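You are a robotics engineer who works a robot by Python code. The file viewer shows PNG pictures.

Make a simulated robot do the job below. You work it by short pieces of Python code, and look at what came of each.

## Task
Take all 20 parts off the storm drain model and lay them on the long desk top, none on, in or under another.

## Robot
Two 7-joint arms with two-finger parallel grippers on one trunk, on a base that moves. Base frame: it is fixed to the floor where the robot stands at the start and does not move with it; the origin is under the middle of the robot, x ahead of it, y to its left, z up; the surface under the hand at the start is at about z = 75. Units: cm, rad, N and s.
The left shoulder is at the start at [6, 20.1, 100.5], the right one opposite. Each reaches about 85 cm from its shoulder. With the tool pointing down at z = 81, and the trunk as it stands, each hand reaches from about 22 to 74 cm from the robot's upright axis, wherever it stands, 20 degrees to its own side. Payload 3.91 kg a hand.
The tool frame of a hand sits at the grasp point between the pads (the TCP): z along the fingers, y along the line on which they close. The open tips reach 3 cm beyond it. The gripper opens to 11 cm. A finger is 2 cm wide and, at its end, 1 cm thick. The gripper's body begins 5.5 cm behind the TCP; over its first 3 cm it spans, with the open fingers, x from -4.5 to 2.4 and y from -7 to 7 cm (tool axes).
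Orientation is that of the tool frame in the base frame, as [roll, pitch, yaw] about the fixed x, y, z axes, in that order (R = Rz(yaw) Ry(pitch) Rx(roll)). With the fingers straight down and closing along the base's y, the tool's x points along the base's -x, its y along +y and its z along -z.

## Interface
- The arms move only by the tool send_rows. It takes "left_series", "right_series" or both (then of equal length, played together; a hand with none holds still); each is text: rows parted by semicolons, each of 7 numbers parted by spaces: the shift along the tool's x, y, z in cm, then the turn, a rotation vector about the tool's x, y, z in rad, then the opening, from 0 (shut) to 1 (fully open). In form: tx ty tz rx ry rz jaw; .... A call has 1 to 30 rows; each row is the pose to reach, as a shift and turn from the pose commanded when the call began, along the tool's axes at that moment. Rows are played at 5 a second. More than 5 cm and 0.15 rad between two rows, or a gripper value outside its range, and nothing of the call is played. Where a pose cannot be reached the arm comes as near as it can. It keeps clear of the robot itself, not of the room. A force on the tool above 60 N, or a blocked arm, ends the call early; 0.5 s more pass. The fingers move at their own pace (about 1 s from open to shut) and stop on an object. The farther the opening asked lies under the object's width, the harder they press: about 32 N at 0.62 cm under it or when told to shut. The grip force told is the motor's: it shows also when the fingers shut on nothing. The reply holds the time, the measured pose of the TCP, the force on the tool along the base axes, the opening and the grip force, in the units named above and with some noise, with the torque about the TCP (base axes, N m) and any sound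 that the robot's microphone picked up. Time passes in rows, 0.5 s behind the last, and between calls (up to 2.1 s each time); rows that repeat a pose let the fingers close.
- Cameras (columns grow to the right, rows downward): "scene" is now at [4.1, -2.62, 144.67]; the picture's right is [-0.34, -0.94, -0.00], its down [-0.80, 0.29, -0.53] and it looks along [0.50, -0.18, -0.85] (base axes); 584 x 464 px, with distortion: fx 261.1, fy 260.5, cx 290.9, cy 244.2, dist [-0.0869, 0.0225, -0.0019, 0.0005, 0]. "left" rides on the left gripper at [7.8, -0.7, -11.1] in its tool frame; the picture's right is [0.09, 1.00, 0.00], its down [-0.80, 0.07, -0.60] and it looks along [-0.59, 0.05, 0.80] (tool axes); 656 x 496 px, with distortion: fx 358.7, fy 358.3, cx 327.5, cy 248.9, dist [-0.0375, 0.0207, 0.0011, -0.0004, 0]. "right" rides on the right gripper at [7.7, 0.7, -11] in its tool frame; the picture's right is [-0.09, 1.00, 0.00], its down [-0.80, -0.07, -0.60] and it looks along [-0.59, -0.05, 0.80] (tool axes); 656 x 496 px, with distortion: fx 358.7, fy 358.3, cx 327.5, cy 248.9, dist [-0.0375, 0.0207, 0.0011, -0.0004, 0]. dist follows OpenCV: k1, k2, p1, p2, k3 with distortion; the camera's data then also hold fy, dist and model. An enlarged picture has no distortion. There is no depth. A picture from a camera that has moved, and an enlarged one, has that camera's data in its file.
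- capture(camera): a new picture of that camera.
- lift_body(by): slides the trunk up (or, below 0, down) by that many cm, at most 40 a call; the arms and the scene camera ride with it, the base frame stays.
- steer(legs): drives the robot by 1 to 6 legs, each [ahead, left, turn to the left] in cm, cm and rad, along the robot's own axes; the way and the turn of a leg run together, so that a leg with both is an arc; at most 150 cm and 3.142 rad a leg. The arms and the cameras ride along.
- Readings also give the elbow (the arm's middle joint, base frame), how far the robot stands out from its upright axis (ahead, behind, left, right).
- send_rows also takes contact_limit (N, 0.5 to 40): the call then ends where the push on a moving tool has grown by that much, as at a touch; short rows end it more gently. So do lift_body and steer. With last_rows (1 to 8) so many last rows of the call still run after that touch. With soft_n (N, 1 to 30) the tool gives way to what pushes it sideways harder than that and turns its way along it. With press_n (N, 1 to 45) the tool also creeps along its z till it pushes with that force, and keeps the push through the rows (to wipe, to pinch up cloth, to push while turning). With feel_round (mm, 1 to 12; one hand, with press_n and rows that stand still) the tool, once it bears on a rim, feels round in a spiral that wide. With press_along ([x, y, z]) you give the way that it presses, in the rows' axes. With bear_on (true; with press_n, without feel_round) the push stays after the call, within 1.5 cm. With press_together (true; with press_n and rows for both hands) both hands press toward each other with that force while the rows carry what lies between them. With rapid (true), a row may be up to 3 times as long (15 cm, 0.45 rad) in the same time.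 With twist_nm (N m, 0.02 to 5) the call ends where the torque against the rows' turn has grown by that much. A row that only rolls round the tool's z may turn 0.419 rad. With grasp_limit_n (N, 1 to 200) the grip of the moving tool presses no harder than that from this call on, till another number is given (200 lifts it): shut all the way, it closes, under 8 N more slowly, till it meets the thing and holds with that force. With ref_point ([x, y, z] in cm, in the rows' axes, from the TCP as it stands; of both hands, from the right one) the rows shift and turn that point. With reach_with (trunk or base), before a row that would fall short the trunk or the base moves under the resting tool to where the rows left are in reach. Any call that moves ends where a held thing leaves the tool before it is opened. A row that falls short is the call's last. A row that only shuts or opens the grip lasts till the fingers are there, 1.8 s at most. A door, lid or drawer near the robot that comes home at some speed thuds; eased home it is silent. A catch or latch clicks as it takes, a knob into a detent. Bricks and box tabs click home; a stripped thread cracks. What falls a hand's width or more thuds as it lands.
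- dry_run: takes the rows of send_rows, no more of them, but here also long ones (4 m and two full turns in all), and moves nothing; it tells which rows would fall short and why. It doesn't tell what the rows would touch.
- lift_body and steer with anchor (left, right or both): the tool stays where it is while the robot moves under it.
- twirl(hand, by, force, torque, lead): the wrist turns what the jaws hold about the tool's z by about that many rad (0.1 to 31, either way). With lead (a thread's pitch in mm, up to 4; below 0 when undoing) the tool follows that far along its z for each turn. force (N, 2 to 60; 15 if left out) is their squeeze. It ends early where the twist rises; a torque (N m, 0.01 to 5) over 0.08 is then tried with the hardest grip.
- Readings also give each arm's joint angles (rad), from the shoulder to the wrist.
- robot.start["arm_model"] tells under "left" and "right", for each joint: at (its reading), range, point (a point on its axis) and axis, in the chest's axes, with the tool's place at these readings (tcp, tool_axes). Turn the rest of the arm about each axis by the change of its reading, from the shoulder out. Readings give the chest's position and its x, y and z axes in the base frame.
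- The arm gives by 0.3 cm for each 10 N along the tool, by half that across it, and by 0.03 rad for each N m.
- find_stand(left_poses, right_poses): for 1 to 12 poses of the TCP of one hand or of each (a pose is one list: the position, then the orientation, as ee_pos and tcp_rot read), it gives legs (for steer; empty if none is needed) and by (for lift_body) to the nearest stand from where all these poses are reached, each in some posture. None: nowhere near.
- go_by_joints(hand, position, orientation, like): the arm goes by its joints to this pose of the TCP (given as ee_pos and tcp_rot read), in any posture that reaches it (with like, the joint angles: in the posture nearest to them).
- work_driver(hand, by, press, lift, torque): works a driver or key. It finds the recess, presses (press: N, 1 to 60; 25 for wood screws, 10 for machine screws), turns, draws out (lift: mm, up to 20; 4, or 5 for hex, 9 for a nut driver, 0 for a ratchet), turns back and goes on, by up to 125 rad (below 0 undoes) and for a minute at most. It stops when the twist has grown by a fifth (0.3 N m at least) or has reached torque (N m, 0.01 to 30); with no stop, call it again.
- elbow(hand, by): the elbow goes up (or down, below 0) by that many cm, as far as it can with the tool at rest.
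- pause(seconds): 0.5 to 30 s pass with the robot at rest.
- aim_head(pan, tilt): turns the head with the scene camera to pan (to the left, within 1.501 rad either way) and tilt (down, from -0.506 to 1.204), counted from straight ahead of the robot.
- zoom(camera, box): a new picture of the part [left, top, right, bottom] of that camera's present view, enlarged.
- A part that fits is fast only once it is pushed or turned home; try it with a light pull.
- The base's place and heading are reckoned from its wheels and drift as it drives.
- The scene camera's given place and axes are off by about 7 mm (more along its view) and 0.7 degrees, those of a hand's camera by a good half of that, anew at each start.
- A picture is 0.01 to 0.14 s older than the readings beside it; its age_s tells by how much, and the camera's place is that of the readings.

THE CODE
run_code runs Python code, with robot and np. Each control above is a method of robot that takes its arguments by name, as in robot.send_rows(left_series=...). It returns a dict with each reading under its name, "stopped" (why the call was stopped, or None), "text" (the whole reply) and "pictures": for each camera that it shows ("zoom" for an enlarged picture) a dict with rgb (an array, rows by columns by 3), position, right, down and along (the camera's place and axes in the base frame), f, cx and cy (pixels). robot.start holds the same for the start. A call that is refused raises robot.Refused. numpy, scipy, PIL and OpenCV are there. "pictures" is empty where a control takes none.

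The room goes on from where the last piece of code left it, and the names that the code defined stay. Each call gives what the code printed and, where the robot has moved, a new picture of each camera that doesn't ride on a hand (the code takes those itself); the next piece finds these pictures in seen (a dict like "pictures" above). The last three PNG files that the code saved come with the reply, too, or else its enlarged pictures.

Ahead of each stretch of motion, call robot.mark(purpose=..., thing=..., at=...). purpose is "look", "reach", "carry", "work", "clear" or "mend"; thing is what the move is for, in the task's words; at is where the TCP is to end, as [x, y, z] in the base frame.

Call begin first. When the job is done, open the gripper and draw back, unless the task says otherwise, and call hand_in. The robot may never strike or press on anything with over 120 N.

Request:
begin()

```text
The code runs in /workdir/runs/start0.
clock: 0.0
left_ee_pos: [49.41, -0.97, 109.81]
left_tcp_rot: [3.139, -0.002, -3.141]
left_contact_force: [0.0, -0.8, 0.4]
left_ft_torque: [0.03, 0.0, 0.01]
left_grip_width: 11.02
left_grasp_force: 0.1
left_joint angles: [-0.689, 0.705, -0.166, 1.03, -0.188, 1.6, 0.565]
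left_elbow: [22.8, 15.92, 129.53]
right_ee_pos: [33.85, -38.75, 111.45]
right_tcp_rot: [3.14, -0.001, 3.142]
right_contact_force: [0.5, -0.1, -0.2]
right_ft_torque: [0.02, 0.0, 0.01]
right_grip_width: 11.02
right_grasp_force: 0.1
right_joint angles: [0.239, -0.08, 0.005, 1.58, -0.339, 1.559, -0.244]
right_elbow: [3.35, -30.97, 132.63]
trunk travel left (down, up): [-44.9, 14.1]
robot x, y, heading: [-0.09, -0.2, 0.0]
stands out: [54.6, 28.7, 29.8, 45.7]
chest position: [0.09, 0.03, 100.57]
chest axes: [[1.0, 0.0, -0.0015], [0.0, 1.0, 0.0009], [0.0015, -0.0009, 1.0]]
head pan, tilt: [-0.347, 1.014]
at 0 s; pictures: scene
```

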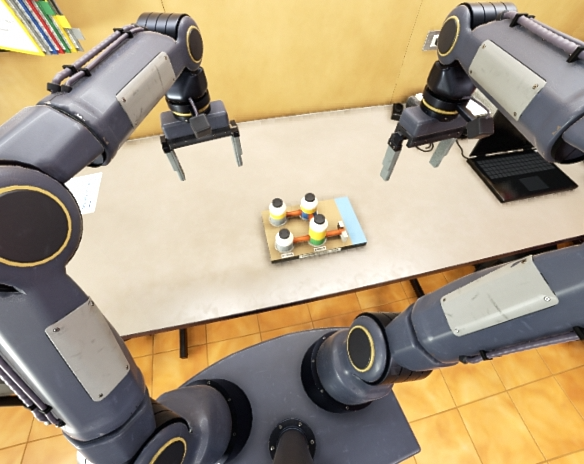

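```python
from PIL import Image
import cv2
print(robot.start.keys())
r=robot.zoom(camera="scene", box=[250,175,380,278])
z0=r['pictures']['zoom']
print({k:v for k,v in z0.items() if k!='rgb'}, z0['rgb'].shape)
Image.fromarray(z0['rgb']).resize((z0['rgb'].shape[1]*2,z0['rgb'].shape[0]*2),Image.LANCZOS).save('z0.png')
r=robot.capture(camera="left"); pl0=r['pictures']['left']; Image.fromarray(pl0['rgb']).save('l0.png')
r=robot.capture(camera="right"); pr0=r['pictures']['right']; Image.fromarray(pr0['rgb']).save('r0.png')
print({k:v for k,v in pl0.items() if k!='rgb'})
print(r['text'])
```

```text
dict_keys(['stopped', 'text', 'clock', 'left_ee_pos', 'left_tcp_rot', 'left_contact_force', 'left_ft_torque', 'left_grip_width', 'left_grasp_force', 'left_joint angles', 'left_elbow', 'right_ee_pos', 'right_tcp_rot', 'right_contact_force', 'right_ft_torque', 'right_grip_width', 'right_grasp_force', 'right_joint angles', 'right_elbow', 'trunk travel left (down, up)', 'robot x, y, heading', 'stands out', 'chest position', 'chest axes', 'head pan, tilt', 'pictures', 'arm_model'])
{'position': array([  4.1 ,  -2.62, 144.67]), 'right': array([-3.398e-01, -9.405e-01, -4.000e-04]), 'down': array([-0.7988,  0.2888, -0.5277]), 'along': array([ 0.4964, -0.179 , -0.8494]), 'f': 1152.8, 'cx': 183.2, 'cy': 310.3, 'age_s': 0.033} (462, 584, 3)
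{'position': array([ 41.64,  -1.57, 120.91]), 'right': array([-0.0885,  0.9961,  0.001 ]), 'down': array([0.8019, 0.0706, 0.5932]), 'along': array([ 0.5908,  0.0534, -0.805 ]), 'f': 358.7, 'cx': 327.5, 'cy': 248.9, 'fy': 358.3, 'dist': array([-0.0375,  0.0207,  0.0011, -0.0004,  0.    ]), 'model': 'radial', 'age_s': 0.051}
taken
at 0 s; pictures: z0.png, l0.png, r0.png
```

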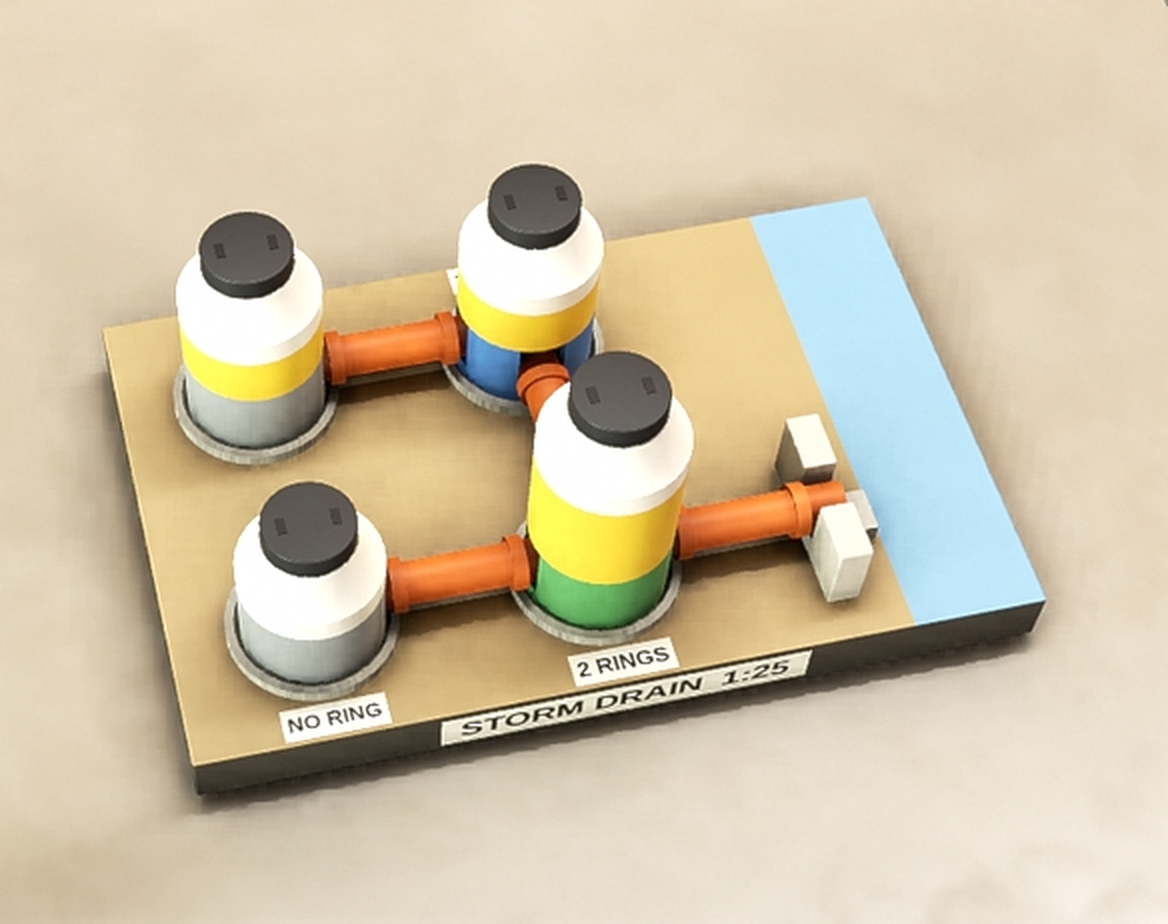

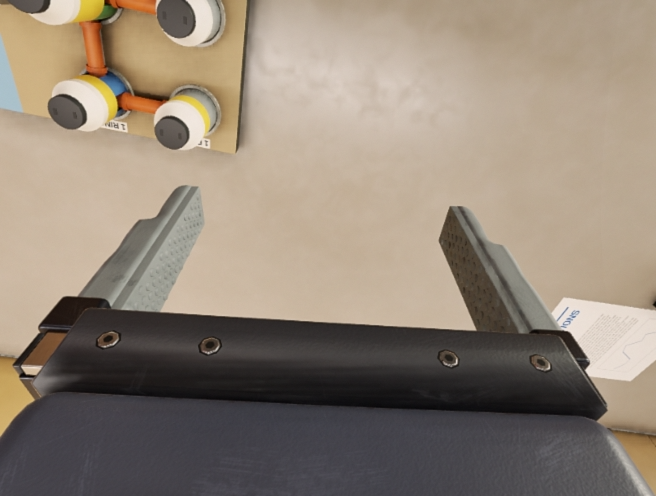

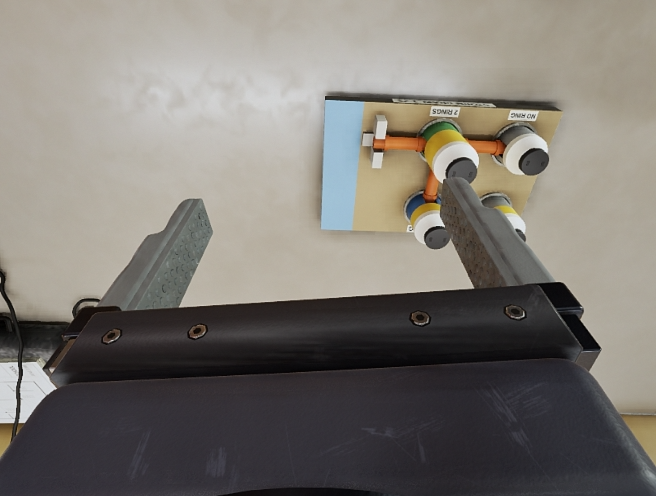

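```python
def Z(cam,box,name,s=2):
    r=robot.zoom(camera=cam, box=box); p=r['pictures']['zoom']
    Image.fromarray(p['rgb']).resize((p['rgb'].shape[1]*s,p['rgb'].shape[0]*s),Image.LANCZOS).save(name)
    print(name,{k:(np.round(v,4) if k!='model' else v) for k,v in p.items() if k!='rgb'}, p['rgb'].shape)
    return p
zl0=Z('left',[0,0,260,196],'zl0.png')
zr0=Z('right',[310,70,570,266],'zr0.png')
zs0=Z('scene',[0,0,584,464],'zs0.png')
print(robot.start['arm_model'])
```

```text
zl0.png {'position': array([ 41.64,  -1.57, 120.91]), 'right': array([-0.0885,  0.9961,  0.001 ]), 'down': array([0.8019, 0.0706, 0.5932]), 'along': array([ 0.5908,  0.0534, -0.805 ]), 'f': np.float64(887.0), 'cx': np.float64(823.1), 'cy': np.float64(630.5), 'age_s': np.float64(0.051)} (502, 656, 3)
zr0.png {'position': array([ 26.02, -38.07, 122.68]), 'right': array([0.0874, 0.9962, 0.0012]), 'down': array([ 0.8007, -0.071 ,  0.5948]), 'along': array([ 0.5926, -0.0511, -0.8039]), 'f': np.float64(889.3), 'cx': np.float64(43.5), 'cy': np.float64(455.9), 'age_s': np.float64(0.043)} (502, 656, 3)
zs0.png {'position': array([  4.1 ,  -2.62, 144.67]), 'right': array([-3.398e-01, -9.405e-01, -4.000e-04]), 'down': array([-0.7988,  0.2888, -0.5277]), 'along': array([ 0.4964, -0.179 , -0.8494]), 'f': np.float64(238.8), 'cx': np.float64(291.5), 'cy': np.float64(240.6), 'age_s': np.float64(0.033)} (462, 584, 3)
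{'left': {'at': [-0.69028, 0.70564, -0.16598, 1.02957, -0.18902, 1.59977, 0.56549], 'range': [[-2.25147, 2.25147], [-1.46608, 2.05949], [-2.56563, 2.56563], [0.03491, 2.6529], [-2.86234, 2.86234], [-2.00713, 2.00713], [-3.00197, 3.00197]], 'point': [[5.87, 14.7, -15.1], [5.85, 20.23, 0.01], [10.91, 18.96, 8.71], [22.71, 15.97, 29.0], [31.13, 10.63, 29.31], [49.04, -0.74, 29.97], [49.05, -0.74, 22.97]], 'axis': [[-0.0014, 0.3438, 0.9391], [0.6371, 0.7241, -0.2641], [-0.4988, 0.1261, -0.8575], [0.5313, 0.8262, -0.1875], [-0.8439, 0.5356, -0.0312], [0.5358, 0.8443, 0.0003], [-0.0021, 0.0009, 1.0]], 'slides': [False, False, False, False, False, False, False], 'tcp': [49.08, -0.76, 9.47], 'tool_axes': [[-1.0, 0.0, -0.0021], [0.0, 1.0, -0.0009], [0.0021, -0.0009, -1.0]]}, 'right': {'at': [0.23946, -0.07941, 0.00541, 1.57882, -0.33929, 1.55806, -0.24417], 'range': [[-2.25147, 2.25147], [-1.46608, 2.05949], [-2.56563, 2.56563], [0.03491, 2.6529], [-2.86234, 2.86234], [-2.00713, 2.00713], [-3.00197, 3.00197]], 'point': [[5.87, -14.54, -15.07], [5.85, -20.05, 0.05], [5.05, -23.32, 9.61], [3.19, -30.97, 31.93], [12.88, -33.39, 31.82], [33.47, -38.52, 31.59], [33.48, -38.52, 24.59]], 'axis': [[0.0014, 0.342, -0.9397], [0.2367, 0.9129, 0.3326], [-0.0786, -0.3232, 0.9431], [0.2315, 0.9142, 0.3326], [0.9703, -0.2418, -0.0106], [0.2418, 0.9703, -0.0002], [0.0021, -0.0007, -1.0]], 'slides': [False, False, False, False, False, False, False], 'tcp': [33.51, -38.53, 11.09], 'tool_axes': [[-1.0, 0.0001, -0.0021], [0.0001, 1.0, -0.0007], [0.0021, -0.0007, -1.0]]}}
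at 0 s; pictures: zl0.png, zr0.png, zs0.png
```

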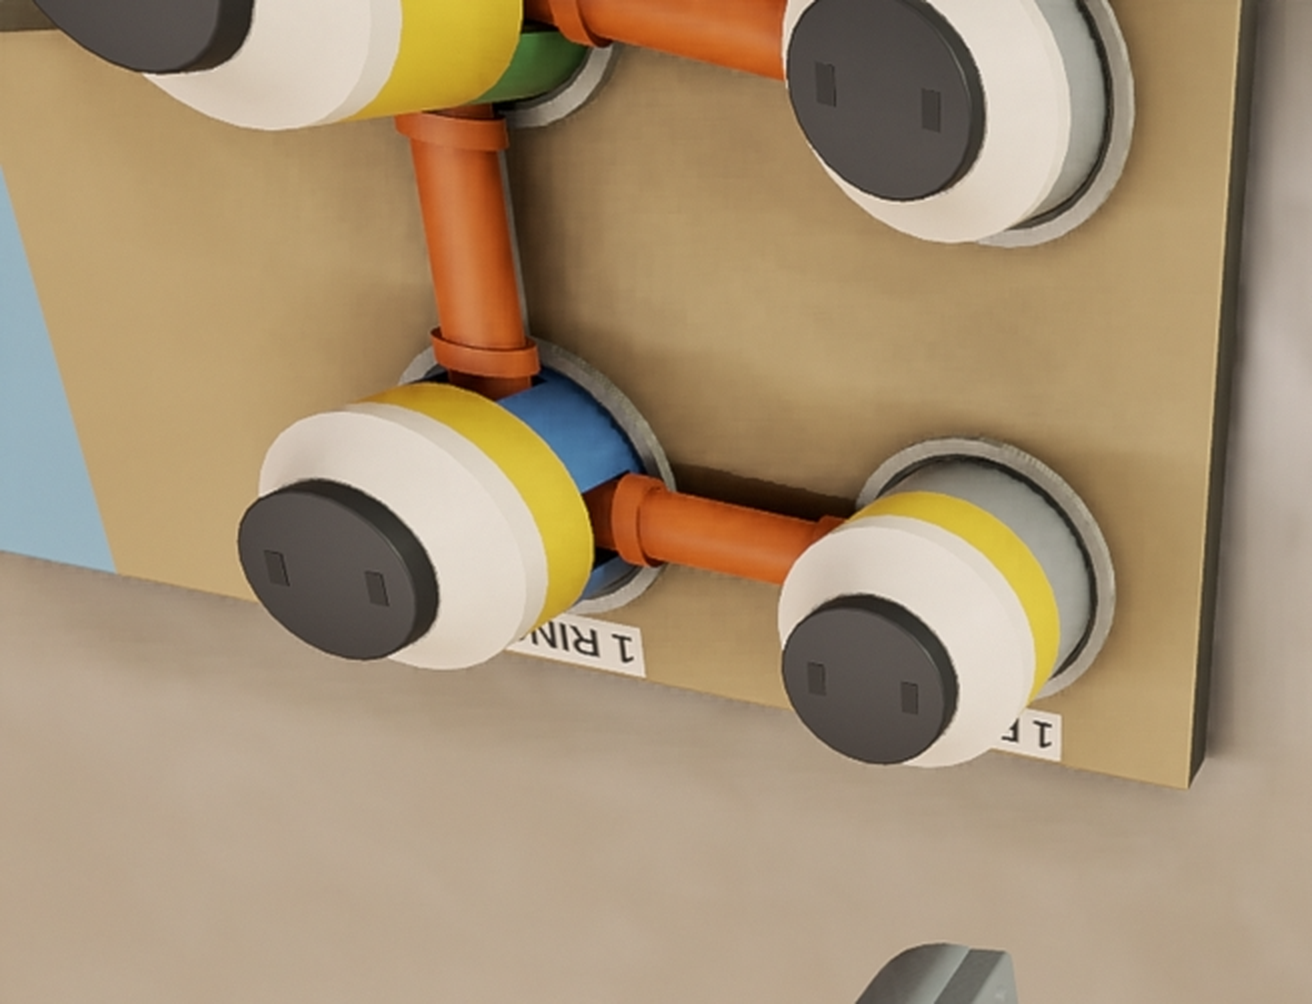

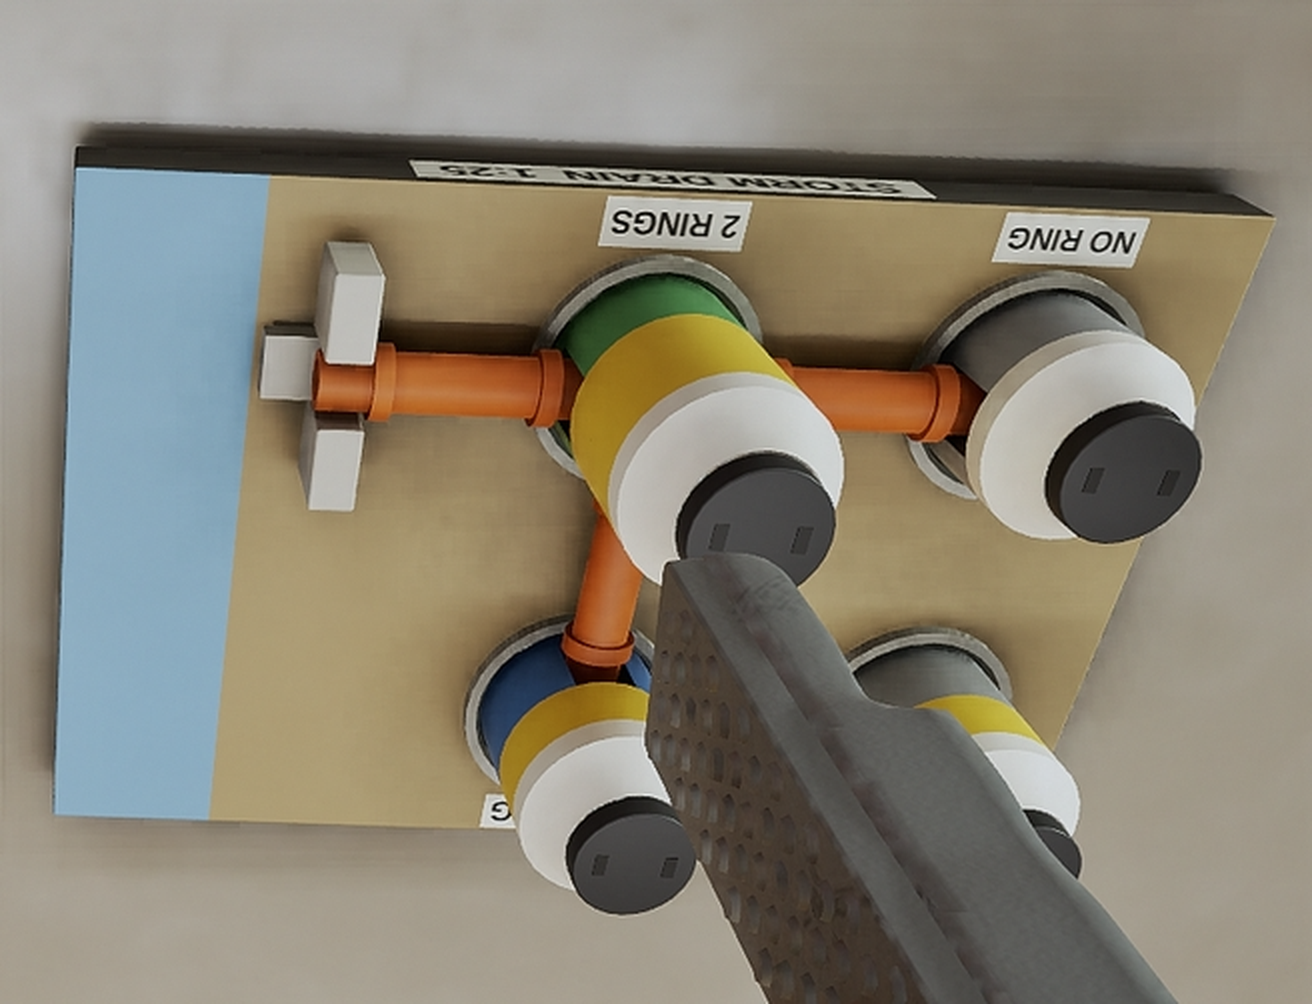

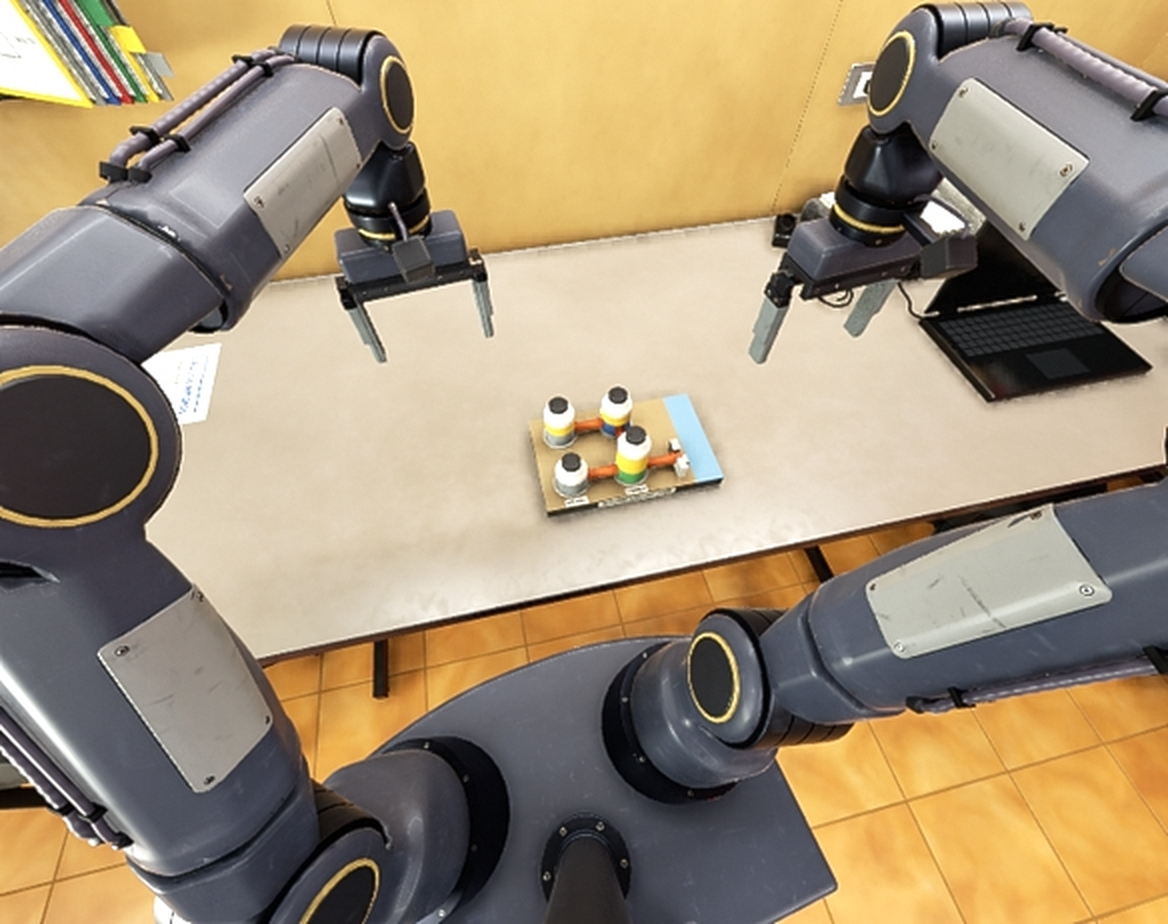

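```python
from scipy.spatial.transform import Rotation as Rot
from scipy.optimize import least_squares
def ray(p,u,v,s=2):
    u=(u+0.5)/s-0.5; v=(v+0.5)/s-0.5
    if 'dist' in p:
        K=np.array([[p['f'],0,p['cx']],[0,p['fy'],p['cy']],[0,0,1]])
        x,y=cv2.undistortPoints(np.array([[[u,v]]],float),K,np.array(p['dist']))[0,0]
    else:
        x=(u-p['cx'])/p['f']; y=(v-p['cy'])/p['f']
    d=x*np.array(p['right'])+y*np.array(p['down'])+np.array(p['along'])
    return np.array(p['position'],float), d/np.linalg.norm(d)
def tri(rays):
    A=np.zeros((3,3));b=np.zeros(3)
    for o,d in rays:
        M=np.eye(3)-np.outer(d,d);A+=M;b+=M@o
    X=np.linalg.solve(A,b)
    return X,[round(float(np.linalg.norm(np.cross(X-o,d))),2) for o,d in rays]
def onz(p,u,v,z,s=2):
    o,d=ray(p,u,v,s); return o+d*(z-o[2])/d[2]
def proj(p,X,s=2):
    X=np.atleast_2d(np.array(X,float))-p['position']
    x=X@p['right']/(X@p['along']); y=X@p['down']/(X@p['along'])
    if 'dist' in p:
        k1,k2,p1,p2,k3=p['dist']; r2=x*x+y*y; f=1+k1*r2+k2*r2*r2+k3*r2**3
        x,y=x*f+2*p1*x*y+p2*(r2+2*x*x), y*f+p1*(r2+2*y*y)+2*p2*x*y
    u=p['f']*x+p['cx']; v=p.get('fy',p['f'])*y+p['cy']
    return np.stack([(u+0.5)*s-0.5,(v+0.5)*s-0.5],1)
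obs={
'A1':dict(s=(220,250),l=(909,697)),'A2':dict(s=(272,242),l=(816,678)),
'B1':dict(s=(510,202),l=(377,588),r=(671,867)),'B2':dict(s=(561,193),l=(277,568),r=(600,865)),
'C1':dict(s=(280,526),l=(931,109),r=(1168,483)),'C2':dict(s=(336,517),l=(826,85),r=(1093,480)),
'D1':dict(s=(592,395),r=(801,540)),'D2':dict(s=(649,385),r=(719,537)),
'FL':dict(s=(103,329),l=(1189,788)),'FR':dict(s=(866,197),r=(55,814)),
'NR':dict(s=(1045,600),r=(77,167)),'NL':dict(s=(193,765),r=(1275,216)),
'bF':dict(s=(750,218),l=(116,572),r=(210,820)),'bN':dict(s=(916,623),r=(270,176))}
cams=dict(s=z0,l=zl0,r=zr0)
for k,o in obs.items():
    X,e=tri([ray(cams[c],*uv) for c,uv in o.items()]); print(k,X.round(2),e)
# bundle with priors
names=list(obs)
def adj(p,d):
    R=Rot.from_rotvec(d[3:]).as_matrix(); q=dict(p)
    q['position']=p['position']+d[:3]
    for k in('right','down','along'): q[k]=R@p[k]
    return q
sig=dict(s=(0.5,0.008),l=(0.27,0.0045),r=(0.27,0.0045))
def res(x):
    out=[]
    cs={c:adj(cams[c],x[6*i:6*i+6]) for i,c in enumerate('slr')}
    for i,c in enumerate('slr'):
        out+=list(x[6*i:6*i+3]/sig[c][0])+list(x[6*i+3:6*i+6]/sig[c][1])
    P=x[18:].reshape(-1,3)
    for n,X in zip(names,P):
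        for c,uv in obs[n].items(): out+=list((proj(cs[c],X)[0]-uv)/1.5)
    zs=P[8:,2]; out+=list((zs-zs.mean())/0.03)
    return np.array(out)
x0=np.concatenate([np.zeros(18)]+[tri([ray(cams[c],*uv) for c,uv in obs[n].items()])[0] for n in names])
S=least_squares(res,x0)
print(S.cost,S.x[:18].reshape(3,6).round(4))
for n,X in zip(names,S.x[18:].reshape(-1,3)): print(n,X.round(2))
```

```text
A1 [ 55.47 -15.79  83.96] [0.02, 0.02]
A2 [ 55.21 -17.62  83.98] [0.06, 0.06]
B1 [ 53.6  -25.47  84.99] [0.32, 0.22, 0.17]
B2 [ 53.39 -27.29  84.96] [0.31, 0.21, 0.17]
C1 [ 44.91 -14.18  82.81] [0.26, 0.1, 0.18]
C2 [ 44.68 -15.99  82.8 ] [0.3, 0.14, 0.2]
D1 [ 43.44 -24.21  87.08] [0.21, 0.21]
D2 [ 43.16 -26.01  87.17] [0.22, 0.22]
FL [ 60.63 -12.17  75.15] [0.04, 0.04]
FR [ 55.37 -41.64  77.34] [0.23, 0.23]
NR [ 36.91 -39.39  76.72] [0.33, 0.33]
NL [40.86 -9.54 76.44] [0.22, 0.22]
bF [ 56.57 -37.11  76.68] [0.41, 0.23, 0.24]
bN [ 37.51 -34.68  76.85] [0.31, 0.31]
4.049885420532977 [[ 3.401e-01 -5.980e-02 -6.800e-02  3.600e-03 -1.400e-03  3.600e-03]
 [-3.070e-02  8.970e-02 -1.709e-01  2.200e-03 -6.000e-04 -1.200e-03]
 [-6.850e-02 -7.220e-02  1.908e-01  2.300e-03  1.500e-03  2.000e-04]]
A1 [ 55.   -15.19  85.01]
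A2 [ 54.76 -16.98  84.99]
B1 [ 53.72 -25.2   84.96]
B2 [ 53.52 -27.03  84.92]
C1 [ 44.98 -13.92  82.92]
C2 [ 44.76 -15.72  82.9 ]
D1 [ 43.74 -23.96  86.9 ]
D2 [ 43.47 -25.77  86.96]
FL [ 59.95 -11.61  76.55]
FR [ 56.13 -41.63  76.55]
NR [ 37.16 -39.22  76.55]
NL [40.99 -9.28 76.55]
bF [ 56.73 -36.87  76.56]
bN [ 37.8  -34.49  76.56]
at 0 s; pictures: none, as the robot has not moved
```

```python
def res2(x):
    out=list(res(x)); P=x[18:].reshape(-1,3)
    c=[(P[2*i]+P[2*i+1])/2 for i in range(4)]
    for i,j in((0,1),(0,2),(1,3),(2,3)): out.append((np.linalg.norm((c[i]-c[j])[:2])-10)/0.02)
    return np.array(out)
S2=least_squares(res2,S.x); print(S2.cost,S2.x[:18].reshape(3,6).round(4))
P=dict(zip(names,S2.x[18:].reshape(-1,3)))
for n in P: print(n,P[n].round(2))
cs={c:adj(cams[c],S2.x[6*i:6*i+6]) for i,c in enumerate('slr')}
ctr={k:(P[k+'1']+P[k+'2'])/2 for k in 'ABCD'}; print(ctr)
# radius & heights from silhouettes: point on the front line of a cylinder
def front_z(p,u,v,c,r):
    o,d=ray(p,u,v); a=d[0]**2+d[1]**2; oc=o[:2]-c[:2]; b=2*oc@d[:2]; cc=oc@oc-r*r
    t=(-b-np.sqrt(b*b-4*a*cc))/(2*a); return (o+t*d)[2]
def rad(p,u,v,c):
    o,d=ray(p,u,v); n=np.array([-d[1],d[0]]);n/=np.linalg.norm(n); return (o[:2]-c[:2])@n
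s=cs['s']
print('cover r',rad(s,260,525,ctr['C']),rad(s,357,520,ctr['C']),rad(s,569,390,ctr['D']),rad(s,671,392,ctr['D']))
print('cone r',rad(s,233,570,ctr['C']),rad(s,387,570,ctr['C']),rad(s,534,440,ctr['D']),rad(s,693,445,ctr['D']))
print('socket r',rad(s,225,625,ctr['C']),rad(s,398,625,ctr['C']))
print('D: cover top front',front_z(s,617,431,ctr['D'],1.6),'cover bottom',front_z(s,615,447,ctr['D'],1.6))
for n,uv in dict(cone_sh=(610,503),cone_b=(609,516),ring_b=(603,584),base_b=(598,629)).items(): print(n,front_z(s,*uv,ctr['D'],2.6))
for n,uv in dict(cone_sh=(251,348),cone_b=(252,362),ring_b=(254,400),base_b=(256,446)).items(): print('A',n,front_z(s,*uv,ctr['A'],2.6))
# board bottom
o,d=ray(s,200,797); t=np.linalg.norm(P['NL'][:2]-o[:2])/np.linalg.norm(d[:2]); print('board bottom',o+t*d)
za=Z('scene',[262,188,312,228],'za.png')
zb=Z('left',[35,60,145,143],'zb.png')
zc=Z('right',[350,100,460,183],'zc.png')
```

```text
5.167414720889529 [[ 5.911e-01 -1.795e-01 -2.946e-01  2.800e-03 -1.700e-03  3.400e-03]
 [-1.157e-01 -6.300e-02 -1.321e-01  1.100e-03  4.000e-04 -7.000e-04]
 [-5.670e-02  1.153e-01  2.180e-01  2.400e-03  9.000e-04  1.000e-04]]
A1 [ 54.75 -15.24  85.4 ]
A2 [ 54.52 -17.02  85.39]
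B1 [ 53.49 -25.15  85.38]
B2 [ 53.28 -26.96  85.34]
C1 [ 44.82 -13.98  83.37]
C2 [ 44.61 -15.76  83.35]
D1 [ 43.6  -23.91  87.29]
D2 [ 43.34 -25.7   87.35]
FL [ 59.62 -11.69  77.07]
FR [ 55.87 -41.41  77.07]
NR [ 37.09 -39.02  77.07]
NL [40.88 -9.39 77.06]
bF [ 56.46 -36.7   77.08]
bN [ 37.72 -34.34  77.07]
{'A': array([ 54.63566673, -16.12894335,  85.39356672]), 'B': array([ 53.38538678, -26.05228028,  85.35805751]), 'C': array([ 44.71525062, -14.87319611,  83.35819545]), 'D': array([ 43.46718534, -24.80327372,  87.32370582])}
cover r 1.5476110741461564 -1.5650254630003724 1.5825252148767406 -1.547386786892958
cone r 2.5450190088773312 -2.536971202682261 2.5161807360952557 -2.5213315578220405
socket r 2.996202732473585 -2.927883943451736
D: cover top front 87.34929113611129 cover bottom 86.52213659822408
cone_sh 84.92138692231907
cone_b 84.20639831370839
ring_b 80.2517685746056
base_b 77.42093707038183
A cone_sh 83.20158911910514
A cone_b 82.444197410637
A ring_b 80.32532202274598
A base_b 77.62656310480499
board bottom [40.86901484 -9.44274127 74.73043312]
za.png {'position': array([  4.1 ,  -2.62, 144.67]), 'right': array([-3.398e-01, -9.405e-01, -4.000e-04]), 'down': array([-0.7988,  0.2888, -0.5277]), 'along': array([ 0.4964, -0.179 , -0.8494]), 'f': np.float64(2995.6), 'cx': np.float64(336.9), 'cy': np.float64(648.5), 'age_s': np.float64(0.033)} (462, 584, 3)
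zb.png {'position': array([ 41.64,  -1.57, 120.91]), 'right': array([-0.0885,  0.9961,  0.001 ]), 'down': array([0.8019, 0.0706, 0.5932]), 'along': array([ 0.5908,  0.0534, -0.805 ]), 'f': np.float64(2081.4), 'cx': np.float64(1726.3), 'cy': np.float64(1121.6), 'age_s': np.float64(0.051)} (502, 656, 3)
zc.png {'position': array([ 26.02, -38.07, 122.68]), 'right': array([0.0874, 0.9962, 0.0012]), 'down': array([ 0.8007, -0.071 ,  0.5948]), 'along': array([ 0.5926, -0.0511, -0.8039]), 'f': np.float64(2110.8), 'cx': np.float64(-132.8), 'cy': np.float64(888.9), 'age_s': np.float64(0.043)} (502, 656, 3)
at 0 s; pictures: za.png, zb.png, zc.png
```

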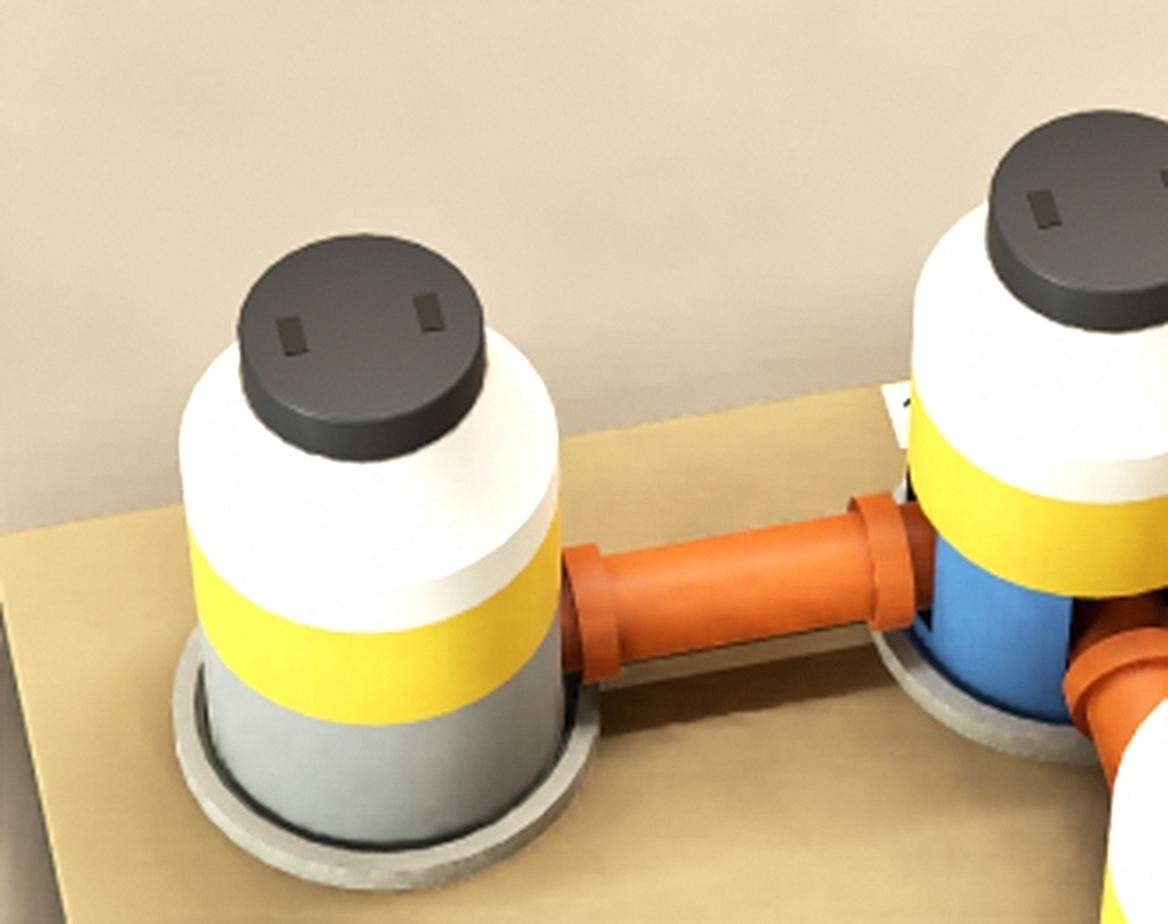

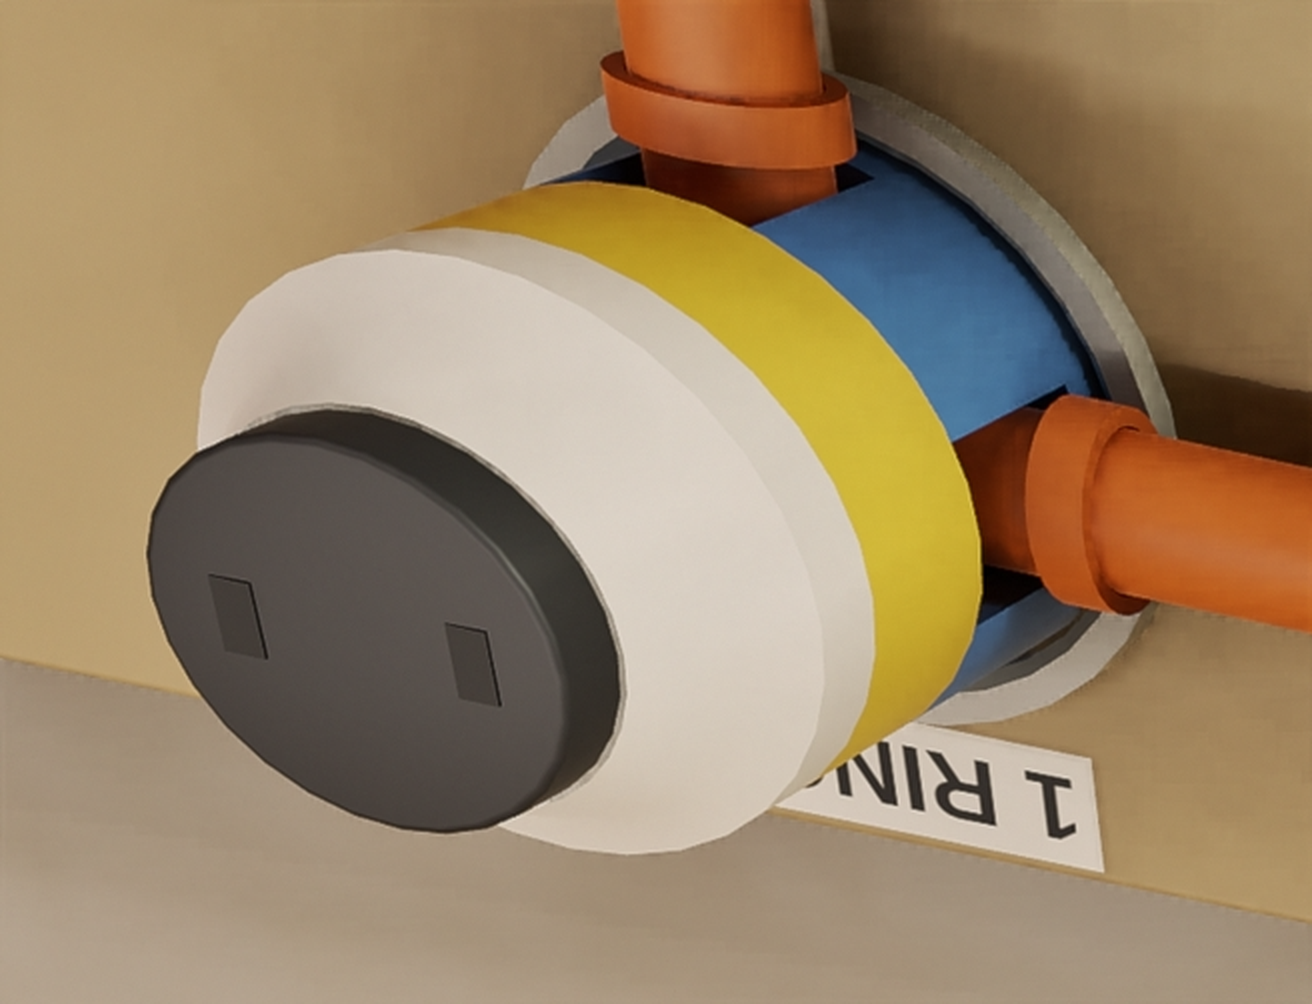

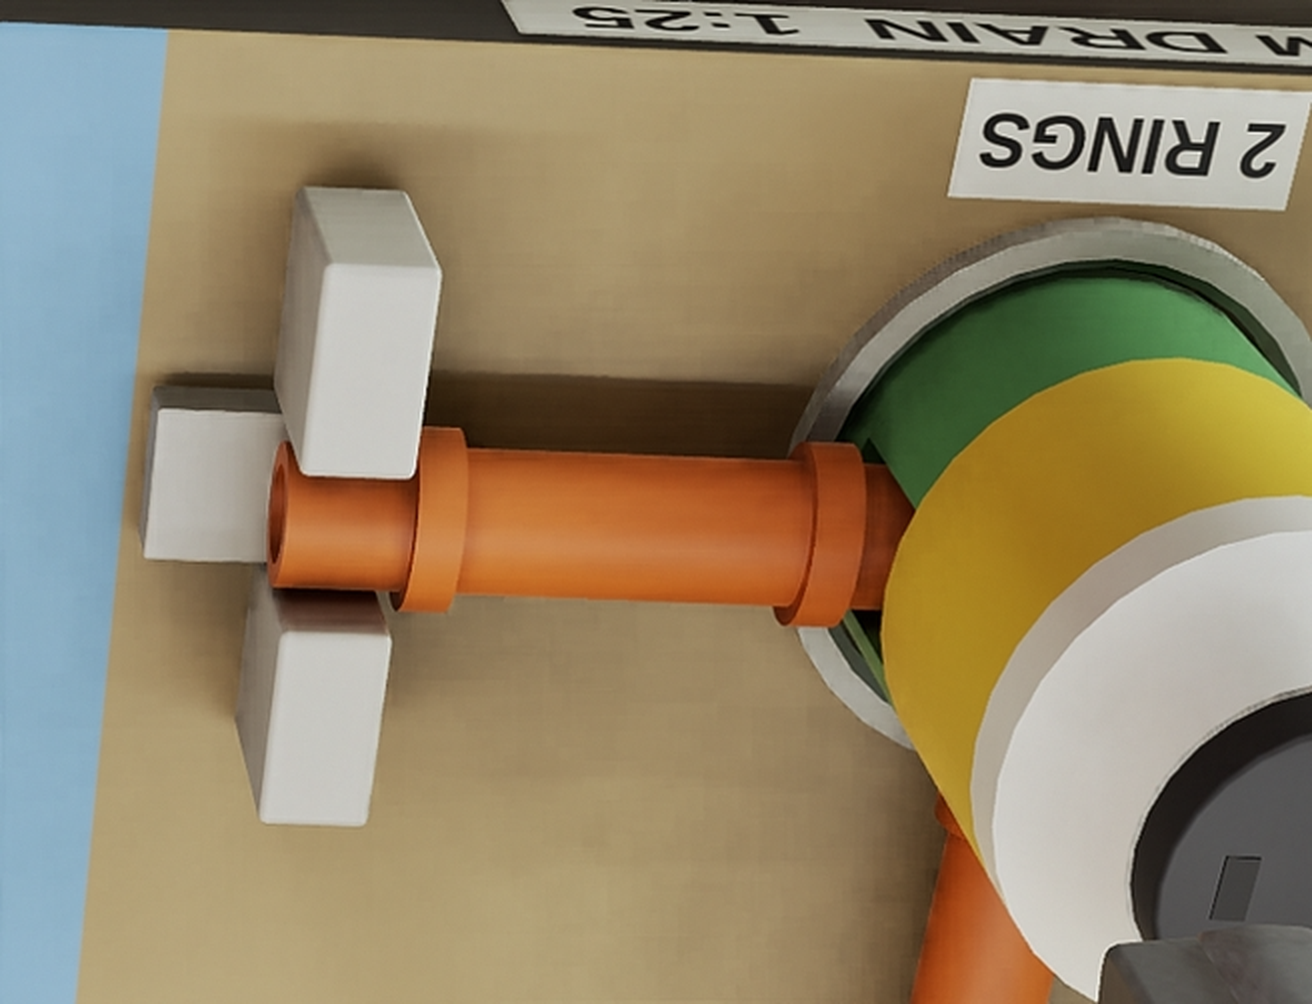

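```python
sa=adj(zs0,S2.x[:6])
for n,uv in dict(edgeL=(262,658),edgeM=(700,560),edgeR=(1160,460),lap1=(920,322),lap2=(990,401),lap3=(1152,371),paper1=(220,344),paper2=(208,421),back1=(280,280),back2=(770,216),cable=(830,305),cable2=(905,300),box=(775,245)).items():
    print(n,onz(sa,*uv,75).round(1))
for y in(-5.5,5.5):
  for x in(-1,1):
    R=Rot.from_euler('xyz',robot.start['right_tcp_rot']).as_matrix()
    print(x,y,proj(pr0,np.array(robot.start['right_ee_pos'])+R@np.array([x,y,3]),1))
zf1=Z('right',[130,180,250,270],'zf1.png')
zf2=Z('right',[410,160,530,250],'zf2.png')
# pipe heights
rc=adj(zc,S2.x[12:18])
print(tri([ray(rc,278,513),ray(cs['s'],842,503)]))
print(tri([ray(rc,430,518),ray(cs['s'],798,511)]))
print(tri([ray(rc,820,535),ray(cs['s'],681,531)]))
```

```text
edgeL [33.3 34.8 75. ]
edgeM [ 25.8 -29.3  75. ]
edgeR [  15.4 -113.6   75. ]
lap1 [ 59.  -98.9  75. ]
lap2 [ 36.2 -96.   75. ]
lap3 [  31.6 -132.1   75. ]
paper1 [103.1  43.1  75. ]
paper2 [81.7 44.3 75. ]
back1 [121.5  30.8  75. ]
back2 [105.8 -90.4  75. ]
cable [ 70.3 -84.   75. ]
cable2 [  66.1 -100.7   75. ]
box [ 94.2 -84.7  75. ]
-1 -5.5 [[213.98459934 228.73507519]]
1 -5.5 [[201.70187024 191.19608799]]
-1 5.5 [[448.3976236  211.24575275]]
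1 5.5 [[453.47724381 171.0005015 ]]
zf1.png {'position': array([ 26.02, -38.07, 122.68]), 'right': array([0.0874, 0.9962, 0.0012]), 'down': array([ 0.8007, -0.071 ,  0.5948]), 'along': array([ 0.5926, -0.0511, -0.8039]), 'f': np.float64(1931.2), 'cx': np.float64(1073.9), 'cy': np.float64(381.8), 'age_s': np.float64(0.043)} (502, 656, 3)
zf2.png {'position': array([ 26.02, -38.07, 122.68]), 'right': array([0.0874, 0.9962, 0.0012]), 'down': array([ 0.8007, -0.071 ,  0.5948]), 'along': array([ 0.5926, -0.0511, -0.8039]), 'f': np.float64(1922.0), 'cx': np.float64(-443.2), 'cy': np.float64(489.7), 'age_s': np.float64(0.043)} (502, 656, 3)
(array([ 42.26818701, -33.43308033,  78.6738973 ]), [0.04, 0.04])
(array([ 42.44057348, -31.82631928,  78.7415531 ]), [0.04, 0.04])
(array([ 42.99525973, -27.67502468,  78.79116048]), [0.02, 0.02])
at 0 s; pictures: zf1.png, zf2.png
```

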